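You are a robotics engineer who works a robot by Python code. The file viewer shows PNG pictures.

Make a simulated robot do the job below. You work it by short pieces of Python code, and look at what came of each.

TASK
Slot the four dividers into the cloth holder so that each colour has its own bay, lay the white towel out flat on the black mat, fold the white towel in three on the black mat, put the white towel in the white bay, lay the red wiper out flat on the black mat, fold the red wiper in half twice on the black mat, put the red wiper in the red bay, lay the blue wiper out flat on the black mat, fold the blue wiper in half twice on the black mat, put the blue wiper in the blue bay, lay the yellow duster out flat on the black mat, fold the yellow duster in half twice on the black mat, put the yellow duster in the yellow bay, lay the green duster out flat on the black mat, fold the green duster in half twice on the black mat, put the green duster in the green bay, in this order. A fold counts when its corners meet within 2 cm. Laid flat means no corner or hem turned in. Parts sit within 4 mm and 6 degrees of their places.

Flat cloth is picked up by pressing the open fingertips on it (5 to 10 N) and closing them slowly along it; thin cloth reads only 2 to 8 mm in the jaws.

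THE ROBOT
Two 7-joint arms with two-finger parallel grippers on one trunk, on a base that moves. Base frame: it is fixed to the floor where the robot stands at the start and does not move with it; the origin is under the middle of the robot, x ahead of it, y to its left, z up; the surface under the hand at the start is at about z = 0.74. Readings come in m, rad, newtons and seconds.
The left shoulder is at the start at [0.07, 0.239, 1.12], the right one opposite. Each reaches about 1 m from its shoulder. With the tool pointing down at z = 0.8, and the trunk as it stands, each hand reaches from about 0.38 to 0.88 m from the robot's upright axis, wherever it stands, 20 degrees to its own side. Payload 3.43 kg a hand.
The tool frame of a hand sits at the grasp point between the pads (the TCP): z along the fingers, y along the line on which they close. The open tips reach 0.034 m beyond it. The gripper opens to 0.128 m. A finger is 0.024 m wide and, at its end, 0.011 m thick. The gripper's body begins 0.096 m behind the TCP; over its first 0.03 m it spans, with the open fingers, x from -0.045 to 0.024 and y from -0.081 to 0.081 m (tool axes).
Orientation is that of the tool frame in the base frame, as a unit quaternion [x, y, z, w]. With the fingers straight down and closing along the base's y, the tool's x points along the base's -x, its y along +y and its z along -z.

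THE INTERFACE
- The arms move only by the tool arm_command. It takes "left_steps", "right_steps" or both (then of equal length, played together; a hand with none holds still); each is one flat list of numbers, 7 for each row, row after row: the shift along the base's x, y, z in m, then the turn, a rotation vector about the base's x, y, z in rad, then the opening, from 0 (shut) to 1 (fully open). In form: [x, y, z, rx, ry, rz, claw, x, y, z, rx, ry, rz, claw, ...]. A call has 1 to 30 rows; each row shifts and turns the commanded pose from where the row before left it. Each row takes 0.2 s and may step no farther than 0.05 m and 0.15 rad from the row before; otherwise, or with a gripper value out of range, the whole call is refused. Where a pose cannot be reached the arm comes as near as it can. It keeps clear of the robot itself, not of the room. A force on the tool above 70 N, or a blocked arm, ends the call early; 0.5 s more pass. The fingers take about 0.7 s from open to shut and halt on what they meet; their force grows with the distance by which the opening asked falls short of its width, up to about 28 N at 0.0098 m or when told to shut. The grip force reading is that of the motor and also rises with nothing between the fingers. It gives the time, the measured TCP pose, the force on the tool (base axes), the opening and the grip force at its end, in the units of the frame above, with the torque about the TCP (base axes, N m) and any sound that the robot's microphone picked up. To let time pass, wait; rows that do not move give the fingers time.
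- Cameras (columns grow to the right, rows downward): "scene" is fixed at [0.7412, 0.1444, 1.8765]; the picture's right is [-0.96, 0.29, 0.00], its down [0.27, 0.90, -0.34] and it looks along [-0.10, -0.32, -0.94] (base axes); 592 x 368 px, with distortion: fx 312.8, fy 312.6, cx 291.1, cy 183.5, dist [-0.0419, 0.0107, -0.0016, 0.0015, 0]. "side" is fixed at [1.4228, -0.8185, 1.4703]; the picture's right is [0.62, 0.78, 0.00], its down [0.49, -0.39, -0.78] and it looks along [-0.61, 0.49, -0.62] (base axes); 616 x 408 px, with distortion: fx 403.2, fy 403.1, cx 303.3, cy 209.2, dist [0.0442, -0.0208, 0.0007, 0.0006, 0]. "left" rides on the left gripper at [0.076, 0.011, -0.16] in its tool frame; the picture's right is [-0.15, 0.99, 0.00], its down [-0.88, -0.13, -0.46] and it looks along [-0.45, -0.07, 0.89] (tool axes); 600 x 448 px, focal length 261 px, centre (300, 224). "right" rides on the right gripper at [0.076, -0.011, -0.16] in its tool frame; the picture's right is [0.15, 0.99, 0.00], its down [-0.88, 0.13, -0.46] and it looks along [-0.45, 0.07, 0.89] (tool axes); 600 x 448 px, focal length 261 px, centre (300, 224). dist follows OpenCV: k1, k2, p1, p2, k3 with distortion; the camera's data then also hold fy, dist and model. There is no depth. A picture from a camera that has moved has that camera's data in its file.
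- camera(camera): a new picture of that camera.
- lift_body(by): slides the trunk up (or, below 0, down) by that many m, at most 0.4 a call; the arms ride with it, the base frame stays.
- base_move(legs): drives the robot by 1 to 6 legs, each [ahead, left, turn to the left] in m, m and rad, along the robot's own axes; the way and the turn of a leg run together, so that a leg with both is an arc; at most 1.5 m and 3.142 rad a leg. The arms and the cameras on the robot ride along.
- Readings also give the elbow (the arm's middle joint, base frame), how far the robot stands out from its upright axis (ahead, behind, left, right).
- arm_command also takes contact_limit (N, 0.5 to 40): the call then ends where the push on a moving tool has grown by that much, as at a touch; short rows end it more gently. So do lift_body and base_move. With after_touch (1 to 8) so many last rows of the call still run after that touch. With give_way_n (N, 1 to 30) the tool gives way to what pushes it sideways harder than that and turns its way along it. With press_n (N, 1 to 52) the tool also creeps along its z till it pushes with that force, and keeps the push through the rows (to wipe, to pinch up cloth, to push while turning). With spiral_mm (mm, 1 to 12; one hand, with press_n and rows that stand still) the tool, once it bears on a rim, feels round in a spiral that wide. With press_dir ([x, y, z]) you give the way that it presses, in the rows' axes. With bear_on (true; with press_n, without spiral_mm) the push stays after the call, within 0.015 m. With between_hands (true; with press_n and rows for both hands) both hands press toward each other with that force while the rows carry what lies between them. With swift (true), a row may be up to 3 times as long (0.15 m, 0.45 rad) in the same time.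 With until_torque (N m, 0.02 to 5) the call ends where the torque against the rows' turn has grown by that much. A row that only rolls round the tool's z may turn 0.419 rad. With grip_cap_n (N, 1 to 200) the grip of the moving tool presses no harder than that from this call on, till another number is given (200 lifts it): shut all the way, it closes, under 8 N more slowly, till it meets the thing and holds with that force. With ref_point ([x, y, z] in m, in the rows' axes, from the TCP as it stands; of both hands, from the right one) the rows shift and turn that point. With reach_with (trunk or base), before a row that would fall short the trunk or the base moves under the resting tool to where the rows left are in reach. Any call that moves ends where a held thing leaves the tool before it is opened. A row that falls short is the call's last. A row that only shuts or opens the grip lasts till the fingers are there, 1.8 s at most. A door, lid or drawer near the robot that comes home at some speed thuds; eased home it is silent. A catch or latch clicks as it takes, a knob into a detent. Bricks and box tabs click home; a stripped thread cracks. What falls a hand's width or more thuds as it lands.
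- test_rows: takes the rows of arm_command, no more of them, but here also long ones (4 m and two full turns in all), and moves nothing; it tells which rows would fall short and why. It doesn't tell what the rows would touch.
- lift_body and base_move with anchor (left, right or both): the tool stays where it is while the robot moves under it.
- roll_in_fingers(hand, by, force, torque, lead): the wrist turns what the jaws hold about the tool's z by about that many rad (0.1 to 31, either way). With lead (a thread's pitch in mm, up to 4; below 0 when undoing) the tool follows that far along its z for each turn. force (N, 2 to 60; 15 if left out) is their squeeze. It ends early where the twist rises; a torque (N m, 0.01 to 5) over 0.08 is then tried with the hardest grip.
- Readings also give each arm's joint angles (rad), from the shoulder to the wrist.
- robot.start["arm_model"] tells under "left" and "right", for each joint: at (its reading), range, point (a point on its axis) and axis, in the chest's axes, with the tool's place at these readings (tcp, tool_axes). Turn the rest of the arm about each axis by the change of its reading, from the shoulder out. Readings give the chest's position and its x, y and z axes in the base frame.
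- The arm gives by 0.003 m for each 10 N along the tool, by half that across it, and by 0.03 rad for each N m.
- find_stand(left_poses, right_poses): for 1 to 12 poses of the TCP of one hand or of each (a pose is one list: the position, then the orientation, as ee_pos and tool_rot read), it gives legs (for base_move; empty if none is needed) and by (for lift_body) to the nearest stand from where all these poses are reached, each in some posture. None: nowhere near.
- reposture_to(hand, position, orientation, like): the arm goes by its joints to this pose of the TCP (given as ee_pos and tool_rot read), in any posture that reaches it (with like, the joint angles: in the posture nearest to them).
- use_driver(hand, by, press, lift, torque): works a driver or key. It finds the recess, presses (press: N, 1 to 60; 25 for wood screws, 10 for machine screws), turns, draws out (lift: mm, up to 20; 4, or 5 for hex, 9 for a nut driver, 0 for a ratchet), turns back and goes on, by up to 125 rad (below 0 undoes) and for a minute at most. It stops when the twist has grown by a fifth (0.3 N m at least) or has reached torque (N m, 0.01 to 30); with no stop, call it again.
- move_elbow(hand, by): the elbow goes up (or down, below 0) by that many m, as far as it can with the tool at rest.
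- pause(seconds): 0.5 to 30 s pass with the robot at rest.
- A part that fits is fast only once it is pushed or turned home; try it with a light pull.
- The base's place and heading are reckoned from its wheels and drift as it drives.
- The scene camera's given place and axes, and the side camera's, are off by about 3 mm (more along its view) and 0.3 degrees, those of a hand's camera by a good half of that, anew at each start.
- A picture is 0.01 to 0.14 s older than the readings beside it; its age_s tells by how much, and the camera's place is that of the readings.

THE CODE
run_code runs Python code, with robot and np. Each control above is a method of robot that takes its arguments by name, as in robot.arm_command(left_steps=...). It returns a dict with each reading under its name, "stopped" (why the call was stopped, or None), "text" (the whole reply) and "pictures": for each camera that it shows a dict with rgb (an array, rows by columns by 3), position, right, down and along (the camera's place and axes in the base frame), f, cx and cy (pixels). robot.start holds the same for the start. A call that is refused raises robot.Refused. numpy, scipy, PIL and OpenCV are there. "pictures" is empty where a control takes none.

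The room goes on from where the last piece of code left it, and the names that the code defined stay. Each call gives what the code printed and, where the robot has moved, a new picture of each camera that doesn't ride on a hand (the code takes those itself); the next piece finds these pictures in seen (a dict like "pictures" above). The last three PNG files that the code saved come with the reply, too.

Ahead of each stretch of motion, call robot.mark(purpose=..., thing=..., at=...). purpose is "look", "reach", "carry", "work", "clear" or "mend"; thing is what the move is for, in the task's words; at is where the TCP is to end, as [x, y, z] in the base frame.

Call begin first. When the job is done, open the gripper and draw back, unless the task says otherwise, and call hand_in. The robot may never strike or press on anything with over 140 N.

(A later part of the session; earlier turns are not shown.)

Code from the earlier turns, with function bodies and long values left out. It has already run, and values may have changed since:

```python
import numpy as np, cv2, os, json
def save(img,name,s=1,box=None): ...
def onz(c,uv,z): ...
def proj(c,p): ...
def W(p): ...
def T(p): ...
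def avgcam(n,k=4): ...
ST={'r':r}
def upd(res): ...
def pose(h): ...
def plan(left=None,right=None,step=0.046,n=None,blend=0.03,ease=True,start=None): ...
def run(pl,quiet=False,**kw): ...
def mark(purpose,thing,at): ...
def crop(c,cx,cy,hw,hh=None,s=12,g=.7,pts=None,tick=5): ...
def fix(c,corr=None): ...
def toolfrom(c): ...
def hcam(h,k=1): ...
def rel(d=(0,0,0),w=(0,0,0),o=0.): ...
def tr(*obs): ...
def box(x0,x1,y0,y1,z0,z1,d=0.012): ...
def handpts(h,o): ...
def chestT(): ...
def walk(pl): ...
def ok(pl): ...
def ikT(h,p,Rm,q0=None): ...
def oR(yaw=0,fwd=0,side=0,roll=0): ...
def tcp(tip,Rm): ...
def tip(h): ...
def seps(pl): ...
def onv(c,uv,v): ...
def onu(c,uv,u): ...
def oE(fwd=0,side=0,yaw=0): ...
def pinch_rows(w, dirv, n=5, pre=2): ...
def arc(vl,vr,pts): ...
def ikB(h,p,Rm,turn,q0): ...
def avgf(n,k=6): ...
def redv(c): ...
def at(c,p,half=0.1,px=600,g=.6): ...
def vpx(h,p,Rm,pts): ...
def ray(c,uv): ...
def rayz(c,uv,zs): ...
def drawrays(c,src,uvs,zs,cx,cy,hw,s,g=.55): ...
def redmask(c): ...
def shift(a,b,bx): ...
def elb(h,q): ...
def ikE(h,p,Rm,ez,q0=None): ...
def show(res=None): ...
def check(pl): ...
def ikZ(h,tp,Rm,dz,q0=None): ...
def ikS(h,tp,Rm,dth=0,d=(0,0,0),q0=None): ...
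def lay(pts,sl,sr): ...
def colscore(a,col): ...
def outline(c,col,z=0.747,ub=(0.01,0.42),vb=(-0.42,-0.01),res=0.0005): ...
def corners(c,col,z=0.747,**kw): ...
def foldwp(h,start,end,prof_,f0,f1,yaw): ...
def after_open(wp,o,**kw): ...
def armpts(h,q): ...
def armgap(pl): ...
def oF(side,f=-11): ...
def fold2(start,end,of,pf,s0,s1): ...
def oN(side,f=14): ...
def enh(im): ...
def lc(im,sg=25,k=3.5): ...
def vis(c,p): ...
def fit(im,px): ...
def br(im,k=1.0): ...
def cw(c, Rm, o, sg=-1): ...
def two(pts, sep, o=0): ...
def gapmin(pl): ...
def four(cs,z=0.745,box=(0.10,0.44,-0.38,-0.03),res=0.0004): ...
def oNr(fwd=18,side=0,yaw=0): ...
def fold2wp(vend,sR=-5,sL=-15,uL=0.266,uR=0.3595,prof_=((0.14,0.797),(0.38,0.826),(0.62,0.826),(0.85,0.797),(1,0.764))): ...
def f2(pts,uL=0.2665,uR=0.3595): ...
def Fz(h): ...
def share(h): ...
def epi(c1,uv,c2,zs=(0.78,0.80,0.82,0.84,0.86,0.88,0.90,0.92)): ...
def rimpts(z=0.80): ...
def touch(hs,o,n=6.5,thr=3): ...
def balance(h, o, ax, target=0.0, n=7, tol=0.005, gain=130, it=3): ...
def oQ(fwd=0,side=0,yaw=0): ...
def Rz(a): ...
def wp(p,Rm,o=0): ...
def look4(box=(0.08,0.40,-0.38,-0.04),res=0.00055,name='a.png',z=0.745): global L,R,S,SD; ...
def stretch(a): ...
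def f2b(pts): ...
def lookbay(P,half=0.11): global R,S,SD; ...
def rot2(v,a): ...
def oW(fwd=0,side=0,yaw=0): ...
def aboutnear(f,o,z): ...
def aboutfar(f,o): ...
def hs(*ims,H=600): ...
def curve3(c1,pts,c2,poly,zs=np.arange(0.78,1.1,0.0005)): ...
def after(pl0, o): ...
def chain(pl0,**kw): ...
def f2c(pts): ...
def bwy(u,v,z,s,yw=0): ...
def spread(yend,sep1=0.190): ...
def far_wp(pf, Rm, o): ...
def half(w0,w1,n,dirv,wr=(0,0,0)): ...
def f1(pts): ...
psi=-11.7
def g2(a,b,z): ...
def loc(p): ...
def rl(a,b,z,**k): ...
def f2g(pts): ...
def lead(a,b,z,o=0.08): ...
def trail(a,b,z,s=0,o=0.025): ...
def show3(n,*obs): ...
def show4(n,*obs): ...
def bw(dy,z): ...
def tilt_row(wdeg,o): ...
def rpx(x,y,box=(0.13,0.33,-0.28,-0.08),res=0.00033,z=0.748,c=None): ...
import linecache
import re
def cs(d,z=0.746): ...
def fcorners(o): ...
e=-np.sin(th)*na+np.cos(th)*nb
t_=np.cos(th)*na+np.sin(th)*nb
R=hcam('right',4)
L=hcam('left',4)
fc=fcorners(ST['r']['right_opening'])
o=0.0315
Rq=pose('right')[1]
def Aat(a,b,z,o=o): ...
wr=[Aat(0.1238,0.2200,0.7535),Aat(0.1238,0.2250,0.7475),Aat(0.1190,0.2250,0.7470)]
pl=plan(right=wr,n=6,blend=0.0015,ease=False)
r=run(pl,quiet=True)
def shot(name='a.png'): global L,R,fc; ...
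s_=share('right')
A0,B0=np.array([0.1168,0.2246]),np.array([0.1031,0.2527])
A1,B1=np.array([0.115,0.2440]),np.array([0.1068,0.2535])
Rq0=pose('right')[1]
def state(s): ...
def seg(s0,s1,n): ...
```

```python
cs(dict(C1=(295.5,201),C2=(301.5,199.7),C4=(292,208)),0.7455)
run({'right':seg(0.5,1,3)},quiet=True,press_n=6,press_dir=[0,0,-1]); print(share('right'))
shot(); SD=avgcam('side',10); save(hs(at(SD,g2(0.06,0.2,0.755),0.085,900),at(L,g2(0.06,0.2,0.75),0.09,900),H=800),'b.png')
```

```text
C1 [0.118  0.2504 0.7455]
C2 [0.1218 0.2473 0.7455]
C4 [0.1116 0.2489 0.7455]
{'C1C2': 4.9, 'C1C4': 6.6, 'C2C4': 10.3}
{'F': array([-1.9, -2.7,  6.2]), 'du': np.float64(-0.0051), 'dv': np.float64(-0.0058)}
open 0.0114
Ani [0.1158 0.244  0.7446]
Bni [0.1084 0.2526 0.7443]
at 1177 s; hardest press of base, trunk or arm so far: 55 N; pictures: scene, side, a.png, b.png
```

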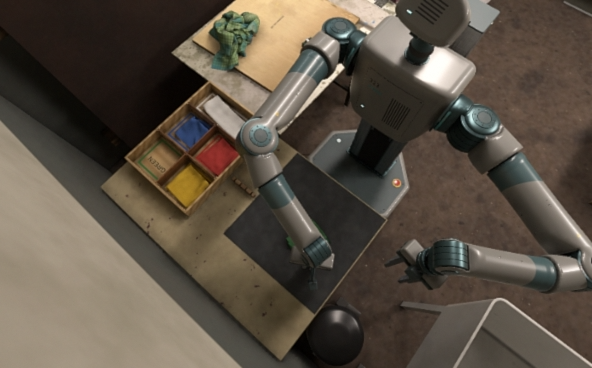

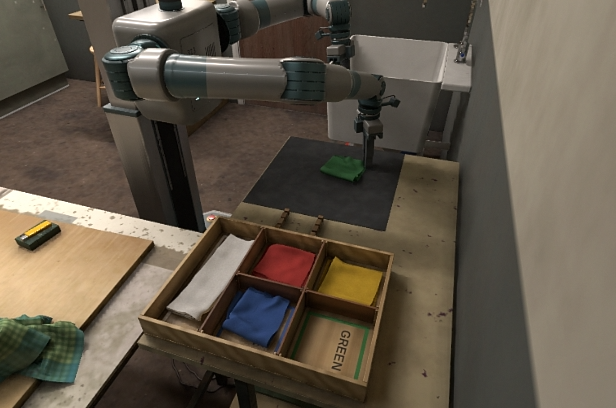

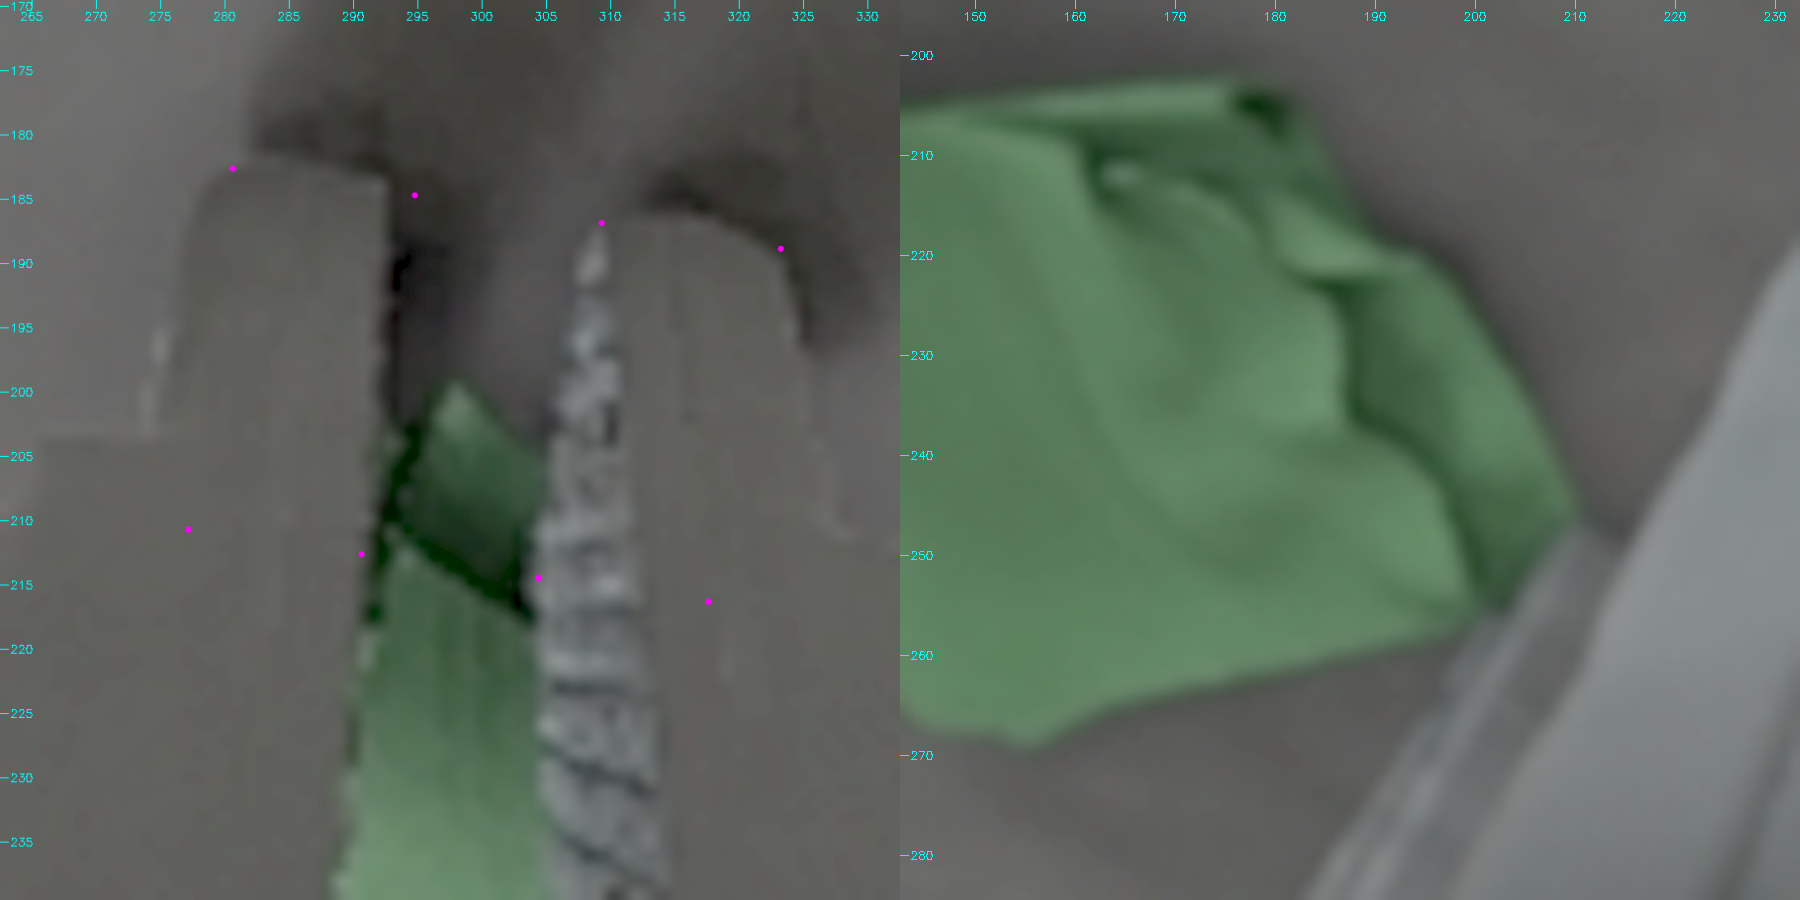

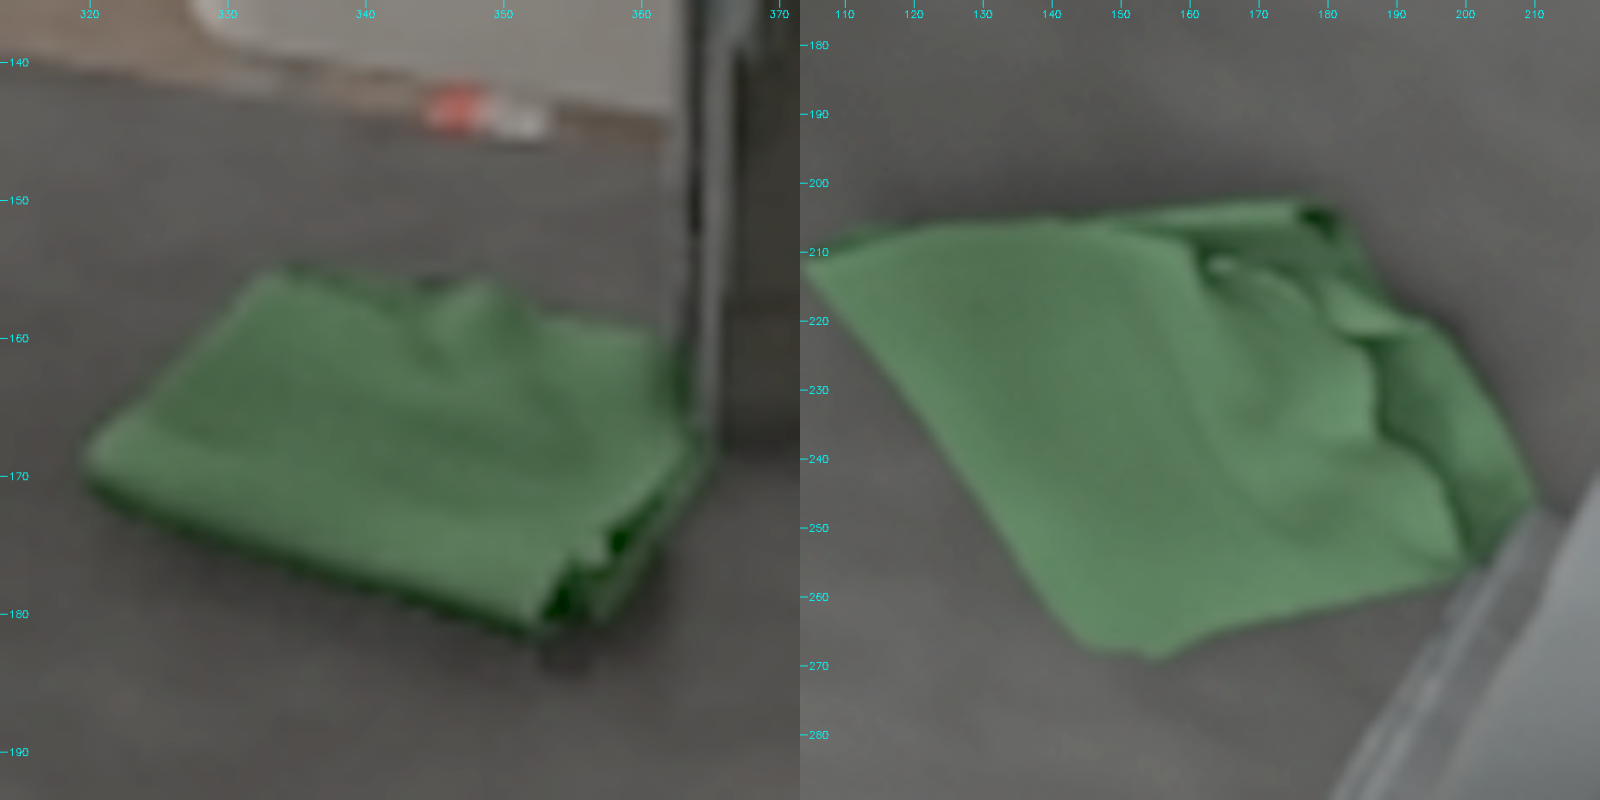

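```python
wr=[wp(tip('right')+[0,0,0.016],pose('right')[1],0.014),wp(g2(0.10,0.235,0.782),oR(psi+25,2,1),0.022),wp(g2(0.065,0.185,0.792),oR(psi,0,4),0.034)]
pl=plan(right=wr,n=8,blend=0.01); print(ok(pl))
mark('clear','green duster',wr[-1][0])
r=run(pl,quiet=True); upd(robot.pause(seconds=0.7))
look4((0.13,0.33,-0.28,-0.08),0.00033,'a.png',0.748); R=hcam('right',4); L=hcam('left',6)
P=g2(0.07,0.225,0.75)
save(hs(at(L,P,0.075,px=900),at(R,P,0.07,px=900,g=0.5),H=900),'b.png')
```

```text
hands apart (0.11, 3) max u {'left': 0.209, 'right': 0.395} body z {'left': 0.998, 'right': 0.87} finger z {'left': 0.877, 'right': 0.744}
 | right elbow z>=1.13 margin (0.35, 2) q [ 1.76  0.15 -1.95  1.7  -1.43  1.13  1.69]
rows 8 | every row is in reach
True
at 1180 s; hardest press of base, trunk or arm so far: 55 N; pictures: scene, side, a.png, b.png
```

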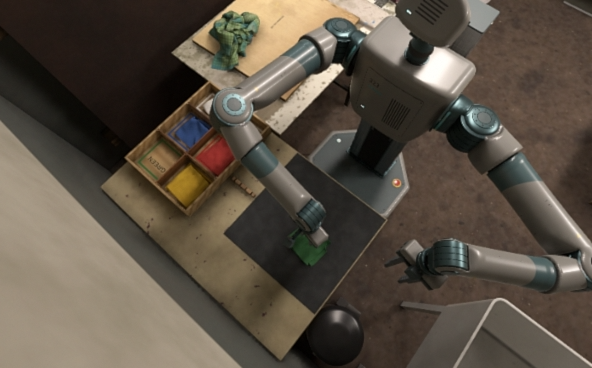

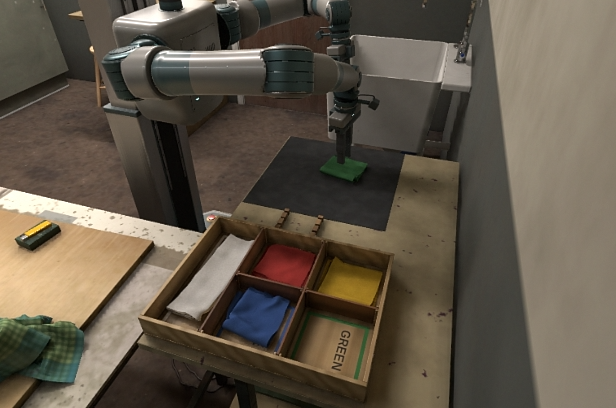

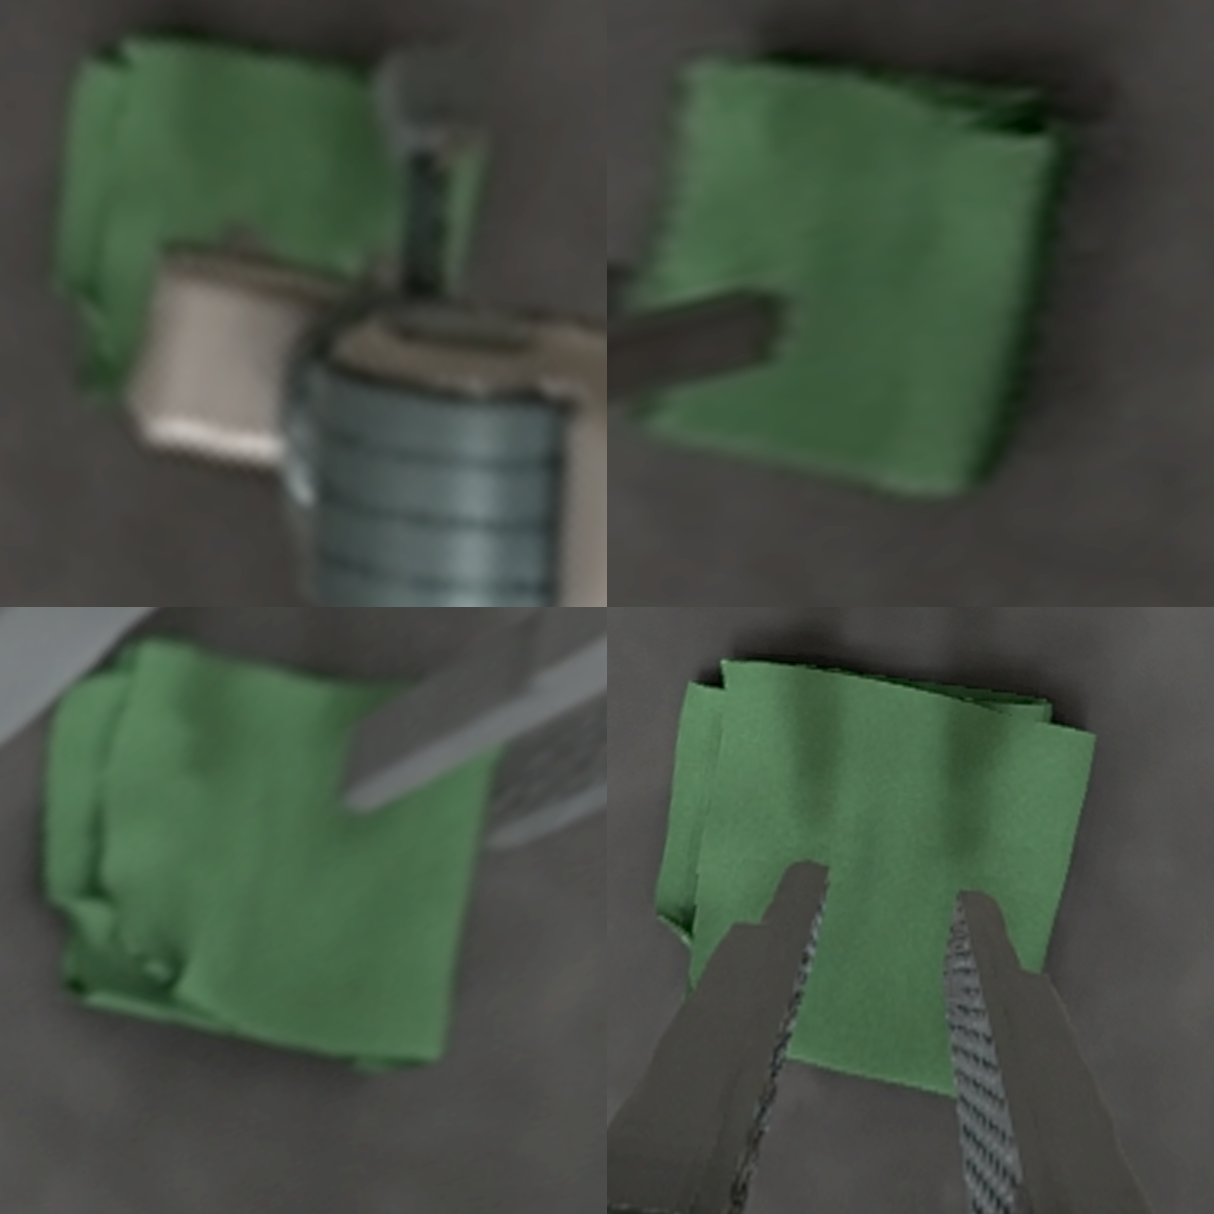

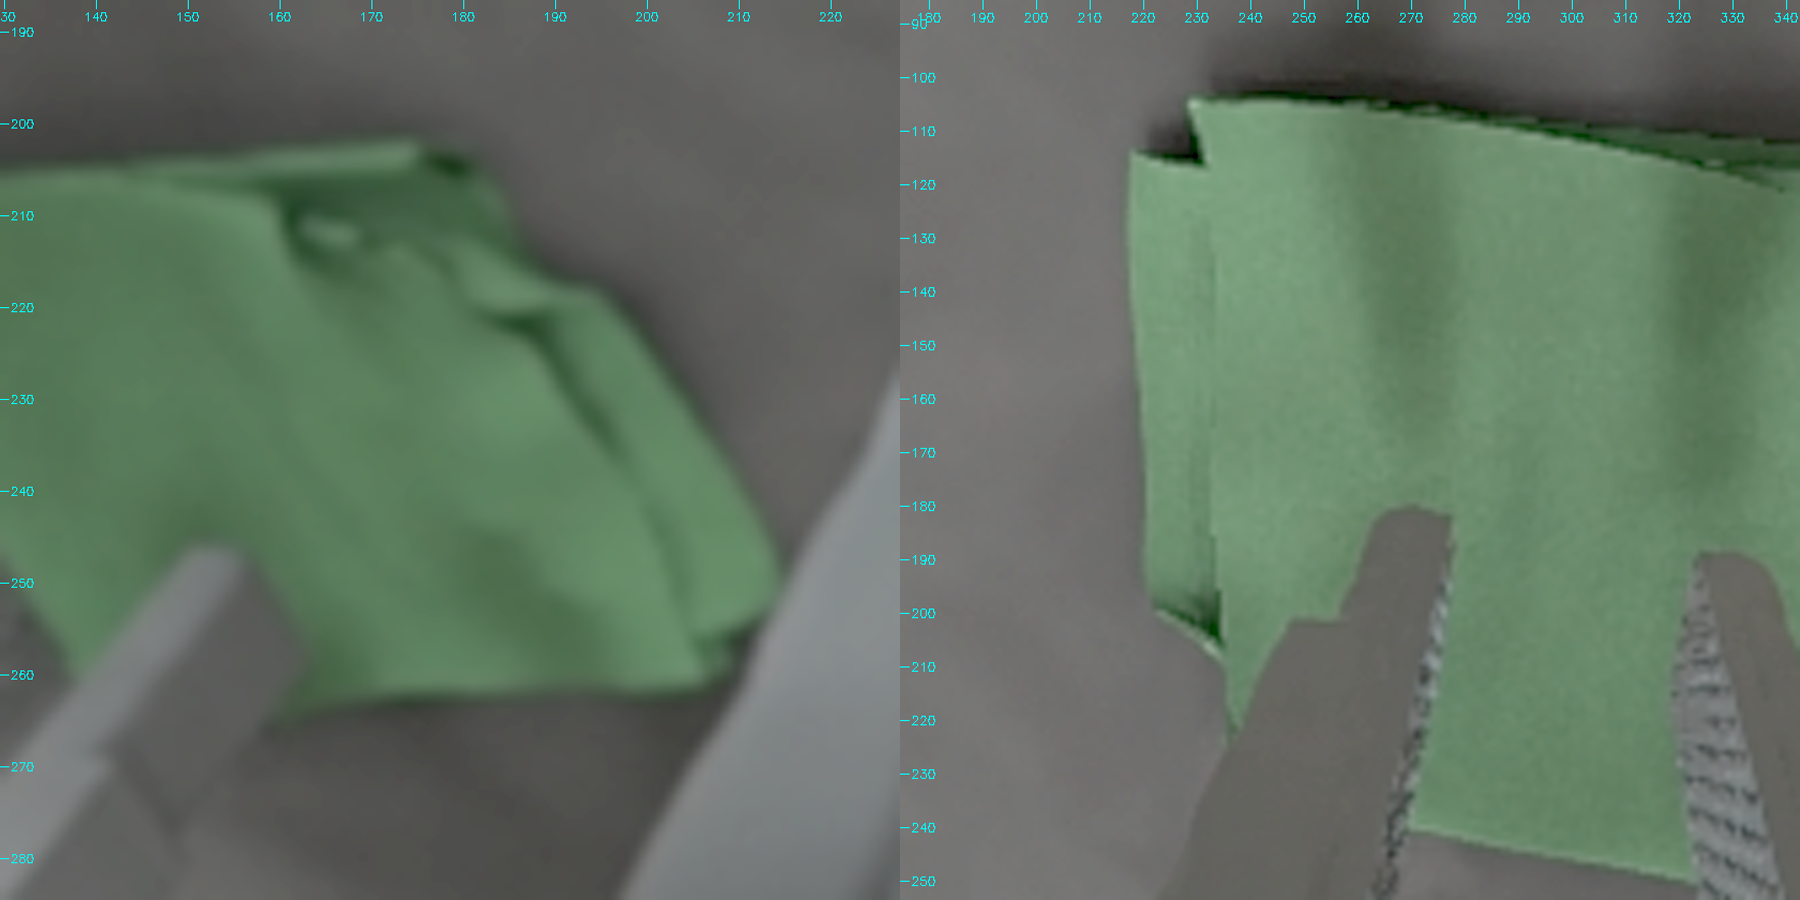

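```python
show3('C4',(R,(228.3,104)),(L,(206,261)))
show3('C3',(R,(217.5,113.7)),(L,(214,252.5)))
for z in (0.744,0.747,0.750): print('C2',loc(T(onz(fix(L),np.array((209.3,259.0)),z))), proj(fix(R),onz(fix(L),np.array((209.3,259.0)),z)))
print('C1 in L,R',proj(fix(L),W(g2(0.118,0.251,0.7445))),proj(fix(R),W(g2(0.118,0.251,0.7445))))
S=avgcam('scene',8); SD=avgcam('side',10)
P=g2(0.115,0.252,0.748)
save(hs(stretch(crop(L,207,255,14,s=28)),crop(R,230,110,20,s=20,g=0.4),stretch(at(S,P,0.035,800)),stretch(at(SD,P,0.035,800)),H=480),'a.png')
show3('top crease',(L,(163,211)),(SD,(335,156)))
```

```text
C4 [ 0.3126 -0.1205  0.7566] [0.1212 0.2534 0.7566] [0.55, 0.24]
C3 [ 0.3062 -0.1059  0.7461] [0.112  0.2663 0.7461] [0.64, 0.29]
C2 [0.1288 0.2519 0.744 ] [235.2758  94.4305]
C2 [0.126  0.2539 0.747 ] [231.7002  97.8207]
C2 [0.1231 0.2559 0.75  ] [228.0773 101.2557]
C1 in L,R [206.5947 254.7321] [235.6182 108.6082]
top crease [ 0.201  -0.1213  0.7629] [0.0121 0.2299 0.7629] [0.18, 0.07]
at 1180 s; hardest press of base, trunk or arm so far: 55 N; pictures: a.png
```

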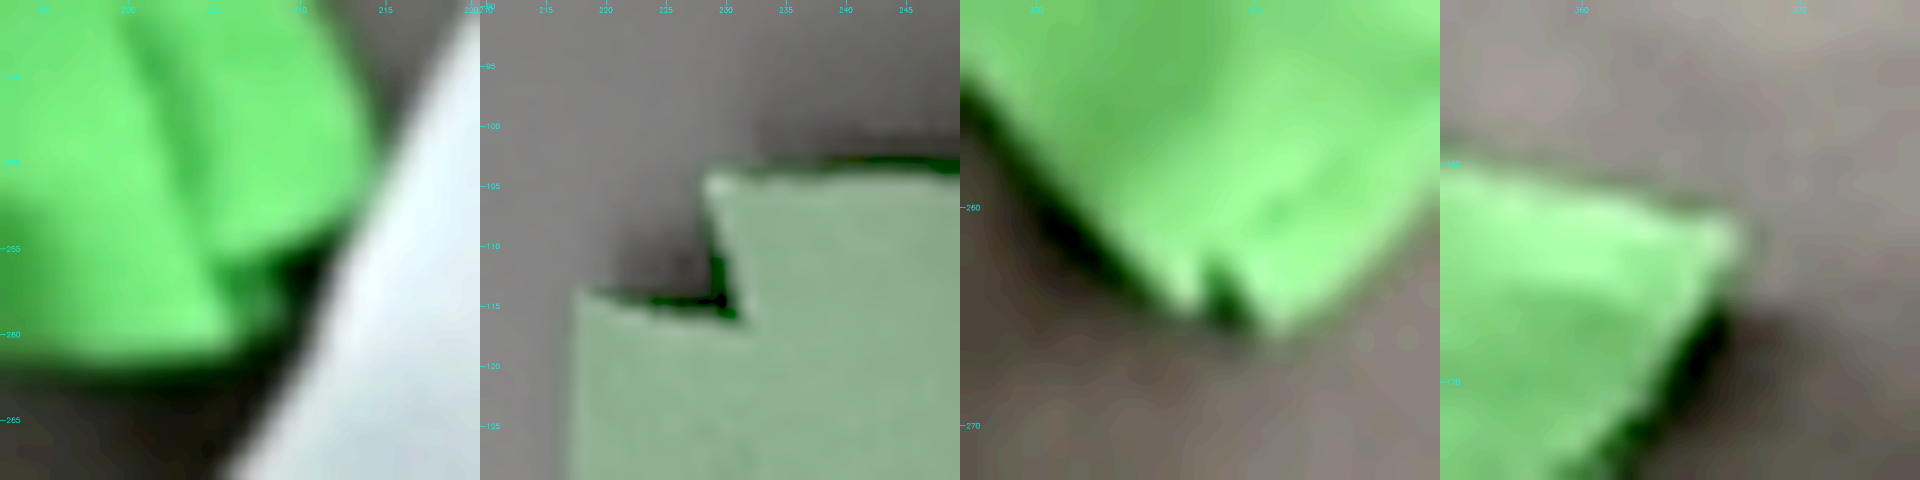

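```python
Rw=oR(psi,0,-12); yv=Rw[:,1]; o=0.040
wr=[lead(0.090,0.245,0.775,o),lead(0.095,0.2535,0.760,o),lead(0.095,0.2535,0.7485,o)]
pl=plan(right=wr,n=7,blend=0.006); print(ok(pl),armgap(pl).min())
mark('work','green duster',wr[-1][0])
r=run(pl,quiet=True); print(r['stopped'])
touch(['right'],o,n=3,thr=1.5)
def shot2(name='a.png'):
    global R,L,fc
    R=hcam('right',4); L=hcam('left',4)
    fc=fcorners(ST['r']['right_opening']); print('open',ST['r']['right_opening'])
    for k in ('Afi','Bfi','Bfo'): print(k,loc(fc[k]))
    save(hs(at(R,g2(0.10,0.245,0.748),0.04,900,g=0.5),at(L,g2(0.08,0.235,0.75),0.07,900),H=900),name)
shot2()
```

```text
hands apart (0.096, 7) max u {'left': 0.209, 'right': 0.398} body z {'left': 0.998, 'right': 0.863} finger z {'left': 0.876, 'right': 0.745}
 | right elbow z>=1.14 margin (0.23, 2) q [ 1.66 -0.17 -2.01  1.2  -1.32  1.39  1.5 ]
rows 7 | every row is in reach
Traceback (most recent call last):
  File "code558", line 3, in <module>
    pl=plan(right=wr,n=7,blend=0.006); print(ok(pl),armgap(pl).min())
                                                    ~~~~~~^^^^
  File "code127", line 9, in armgap
    p,Rm,o=w[h][i]; q[h],e_=ik(h,(p-c)@Rc_,Rc_.T@Rm,q[h]); P,t=armpts(h,q[h]); A[h]=np.r_[seg(P[3],P[5]),seg(P[5],t-0.13*Rm[:,2],5)]
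                                                                                          ~~~^^^^^^^^^^^
TypeError: seg() missing 1 required positional argument: 'n'
at 1180 s; hardest press of base, trunk or arm so far: 55 N; pictures: scene, side
```

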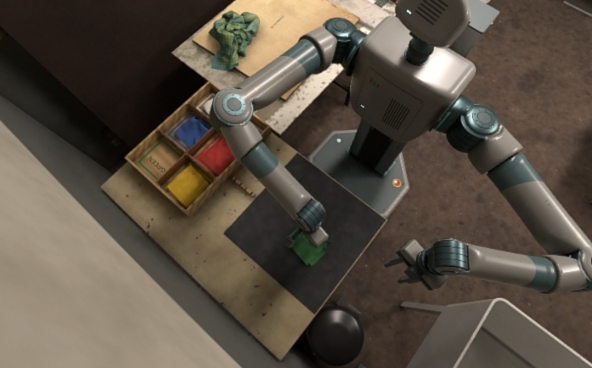

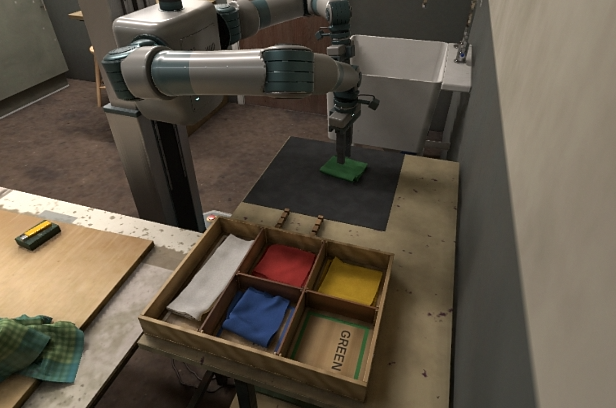

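```python
import types
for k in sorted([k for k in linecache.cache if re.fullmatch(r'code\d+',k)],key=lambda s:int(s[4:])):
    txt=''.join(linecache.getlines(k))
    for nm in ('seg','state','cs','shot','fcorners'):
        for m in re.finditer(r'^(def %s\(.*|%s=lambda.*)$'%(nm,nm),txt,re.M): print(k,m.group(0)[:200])
used={}
for nm,f in list(globals().items()):
    if isinstance(f,types.FunctionType) and f.__code__.co_filename.startswith('code') and int(f.__code__.co_filename[4:])<530:
        def names(c):
            s=set(c.co_names)
            for x in c.co_consts:
                if isinstance(x,types.CodeType): s|=names(x)
            return s
        for g in names(f.__code__)&{'seg','state','cs','shot','e','t_','th','fc','o','A0','B0','A1','B1','Rot','n','fn','ks','P','r','Rq','Rq0','R0','c0','pA','s_','o1','Rw2','Rw3','rows','pts','uv','f','j','x','y','z','k','v','nm'}: used.setdefault(g,[]).append(nm)
print(used)
```

```text
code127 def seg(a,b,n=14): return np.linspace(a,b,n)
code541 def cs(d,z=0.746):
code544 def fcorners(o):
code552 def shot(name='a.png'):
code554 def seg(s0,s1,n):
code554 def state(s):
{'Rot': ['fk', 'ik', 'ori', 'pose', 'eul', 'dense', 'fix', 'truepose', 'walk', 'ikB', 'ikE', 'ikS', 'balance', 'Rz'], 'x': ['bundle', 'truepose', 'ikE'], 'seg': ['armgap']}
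at 1180 s; hardest press of base, trunk or arm so far: 55 N; pictures: none, as the robot has not moved
```

```python
def seg(a,b,n=14): return np.linspace(a,b,n)
print(armgap(pl).min())
mark('work','green duster',wr[-1][0])
r=run(pl,quiet=True); print(r['stopped'])
touch(['right'],o,n=3,thr=1.5)
def shot2(name='a.png'):
    global R,L,fc
    R=hcam('right',4); L=hcam('left',4)
    fc=fcorners(ST['r']['right_opening']); print('open',ST['r']['right_opening'])
    for k in ('Afi','Bfi','Bfo'): print(k,loc(fc[k]))
    save(hs(at(R,g2(0.10,0.245,0.748),0.04,900,g=0.5),at(L,g2(0.08,0.235,0.75),0.07,900),H=900),name)
shot2()
```

```text
0.248
None
right {'F': array([-0.7,  0.1,  2.2]), 'du': np.float64(0.0063), 'dv': np.float64(0.036)} [ 0.2831 -0.1346  0.7512]
open 0.0404
Afi [0.1072 0.2138 0.7552]
Bfi [0.1072 0.2534 0.7472]
Bfo [0.1072 0.2642 0.745 ]
at 1182 s; hardest press of base, trunk or arm so far: 55 N; pictures: scene, side, a.png
```

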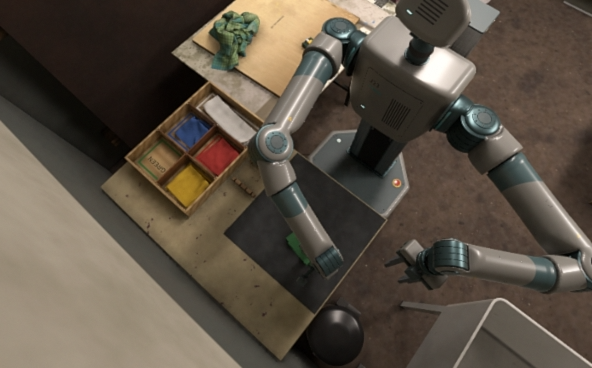

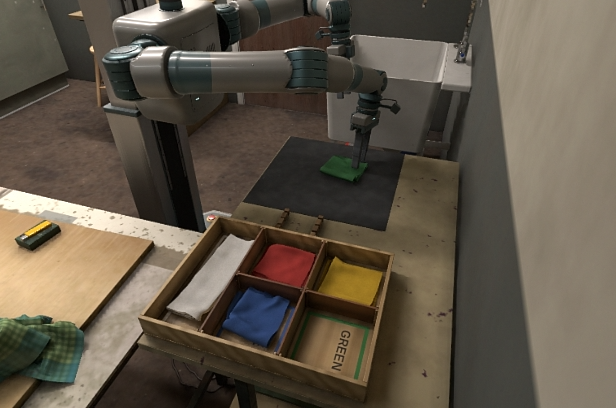

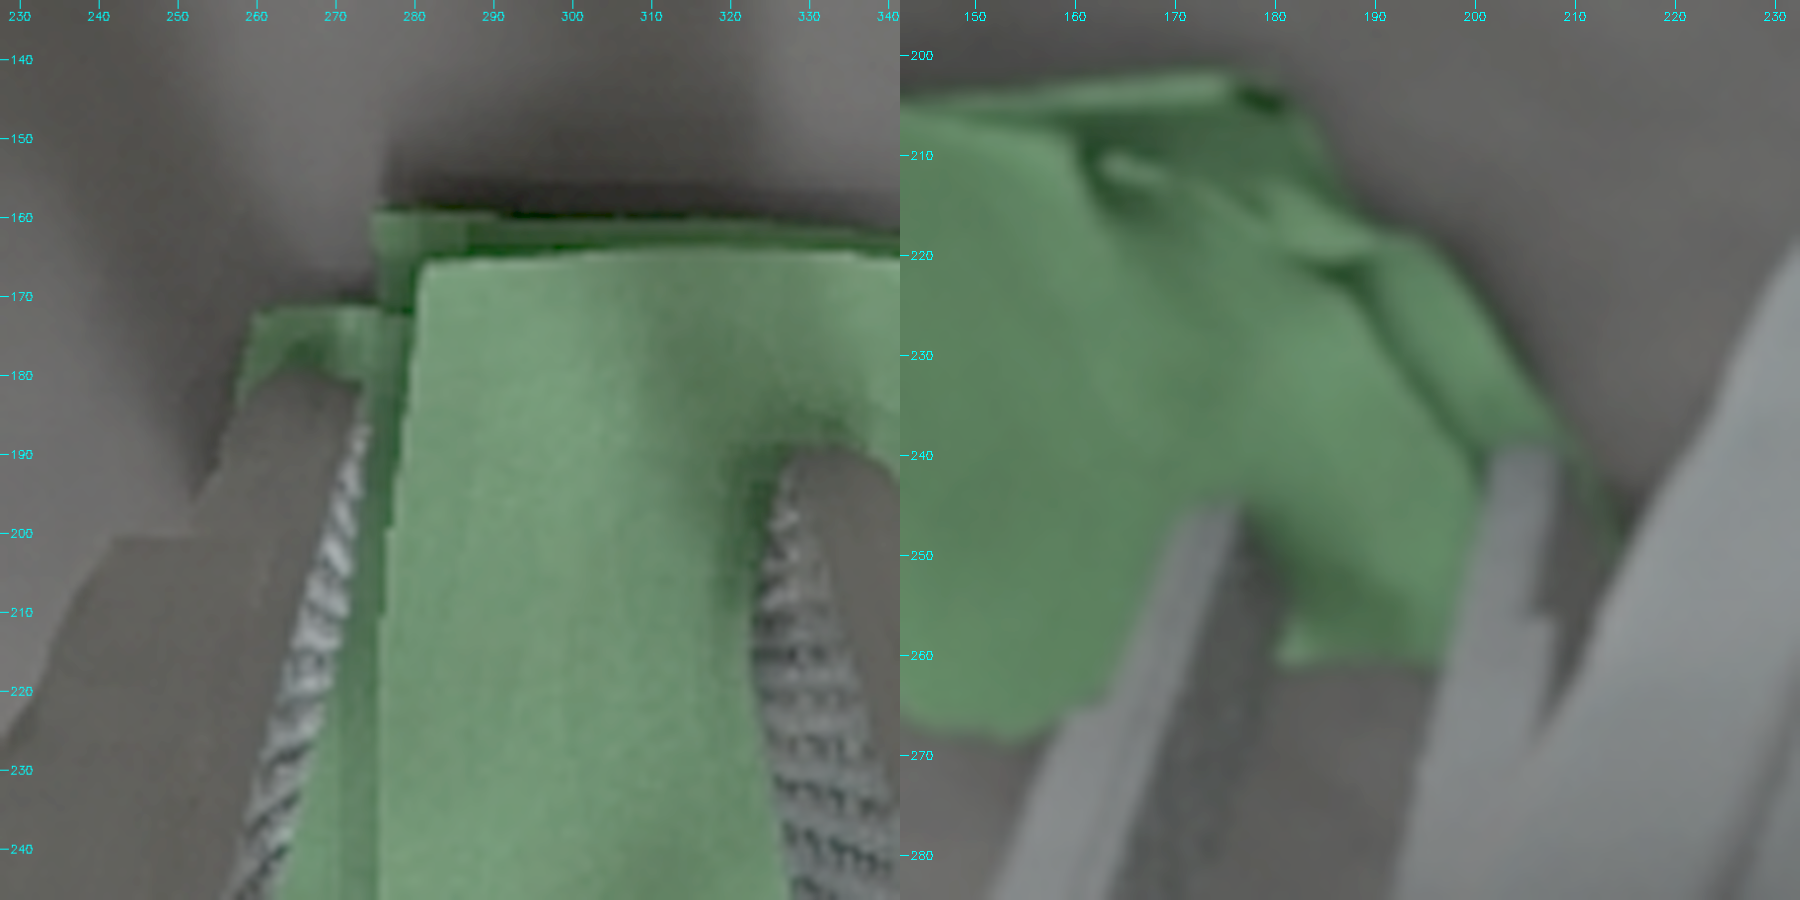

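```python
cs(dict(C2=(274.7,159.3),C3=(260,172),C4=(281,166)),0.747)
o1=0.0305
rows=[rl(0.0030/3,-0.0050/3,0,w=(0,0,-5/3),o=o-(o-o1)*(i+1)/3) for i in range(3)]+[rel(o=o1)]*2
run({'right':rows},quiet=True,press_n=3,press_dir=[0,0,-1]); print(share('right'))
shot2()
```

```text
C2 [0.1236 0.2557 0.747 ]
C3 [0.113  0.2657 0.747 ]
C4 [0.119  0.2504 0.747 ]
{'C2C3': 14.6, 'C2C4': 7.0, 'C3C4': 16.4}
{'F': array([-0.7,  2.2,  1.7]), 'du': np.float64(-0.0045), 'dv': np.float64(-0.0245)}
open 0.0286
Afi [0.1075 0.2137 0.7513]
Bfi [0.1098 0.2416 0.7456]
Bfo [0.1108 0.2523 0.7434]
at 1184 s; hardest press of base, trunk or arm so far: 55 N; pictures: scene, side, a.png
```

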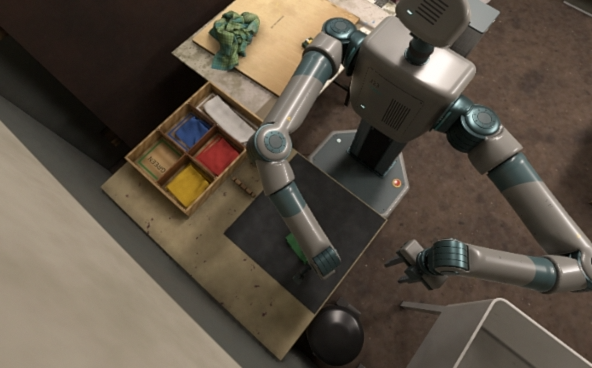

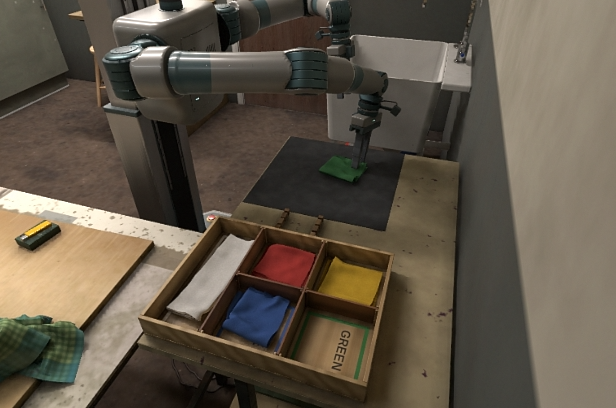

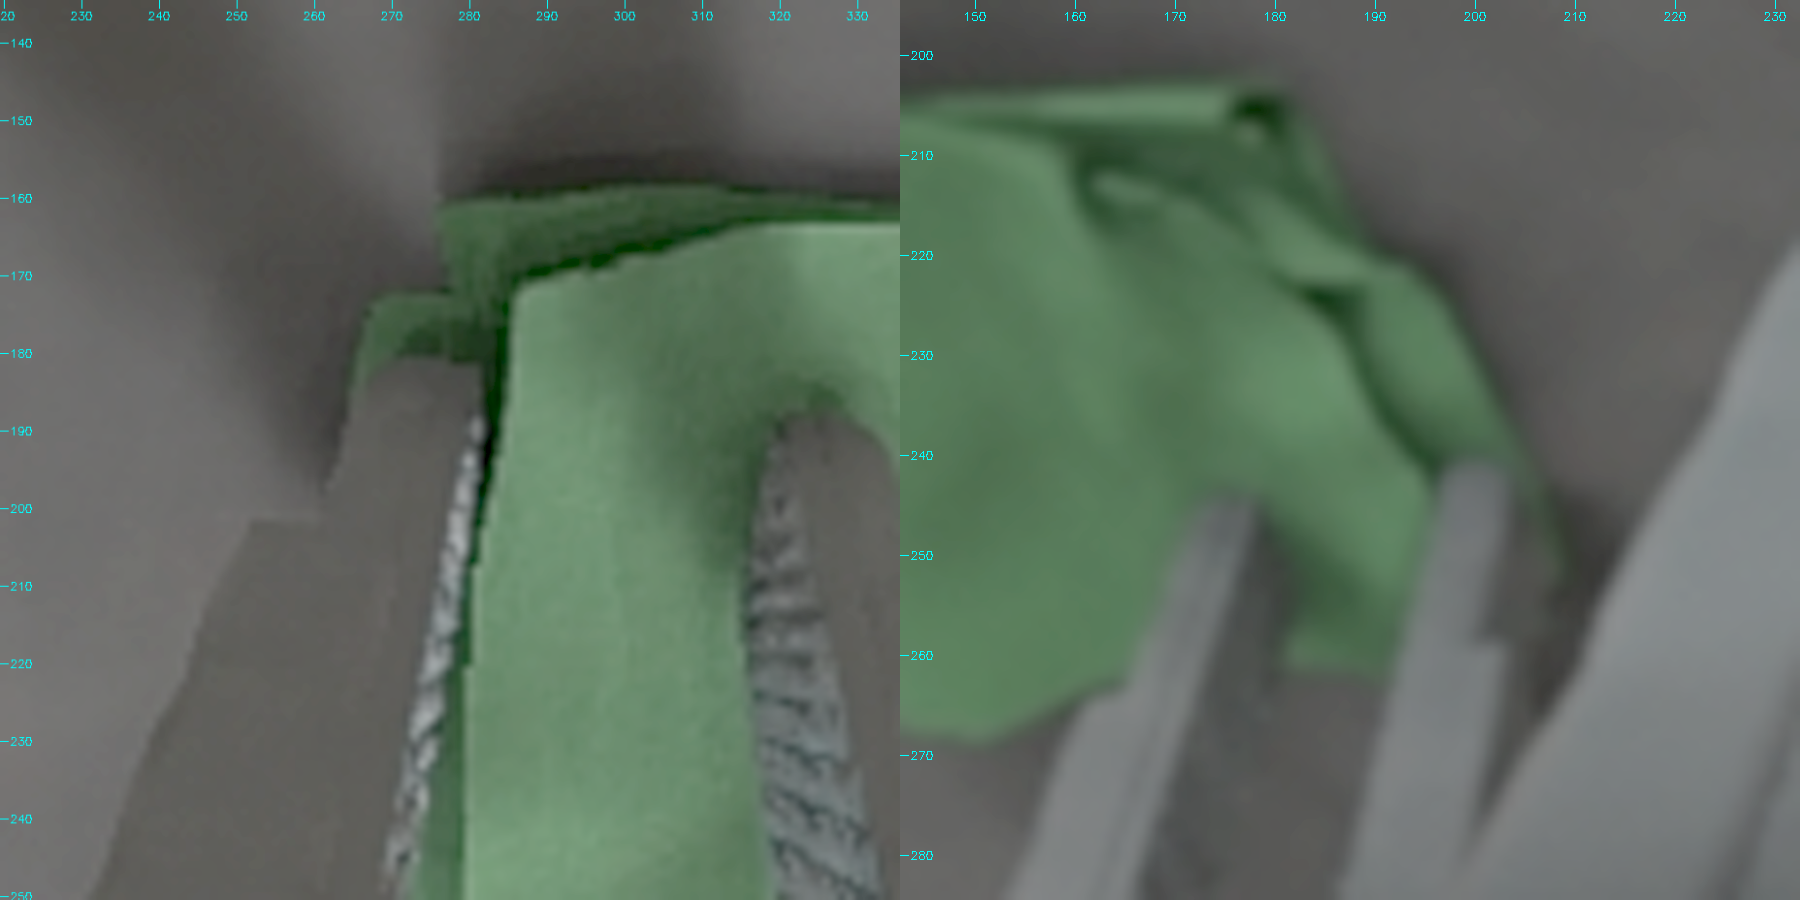

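```python
wr=[wp(tip('right')+[0,0,0.018],pose('right')[1],0.031),wp(g2(0.085,0.205,0.783),oR(psi,0,-4),0.034),wp(g2(0.066,0.155,0.790),oR(psi,0,6),0.034)]
pl=plan(right=wr,n=8,blend=0.01); print(ok(pl))
mark('reach','green duster',wr[-1][0])
r=run(pl,quiet=True); upd(robot.pause(seconds=0.7))
look4((0.13,0.33,-0.28,-0.08),0.00033,'a.png',0.748); R=hcam('right',4); L=hcam('left',6)
P=g2(0.07,0.225,0.75)
save(hs(at(L,P,0.075,px=900),at(R,P,0.07,px=900,g=0.5),H=900),'b.png')
```

```text
hands apart (0.105, 0) max u {'left': 0.209, 'right': 0.402} body z {'left': 0.998, 'right': 0.859} finger z {'left': 0.876, 'right': 0.742}
 | right elbow z>=1.13 margin (0.25, 2) q [ 1.75  0.24 -1.95  1.79 -1.48  1.1   1.7 ]
rows 8 | every row is in reach
True
at 1186 s; hardest press of base, trunk or arm so far: 55 N; pictures: scene, side, a.png, b.png
```

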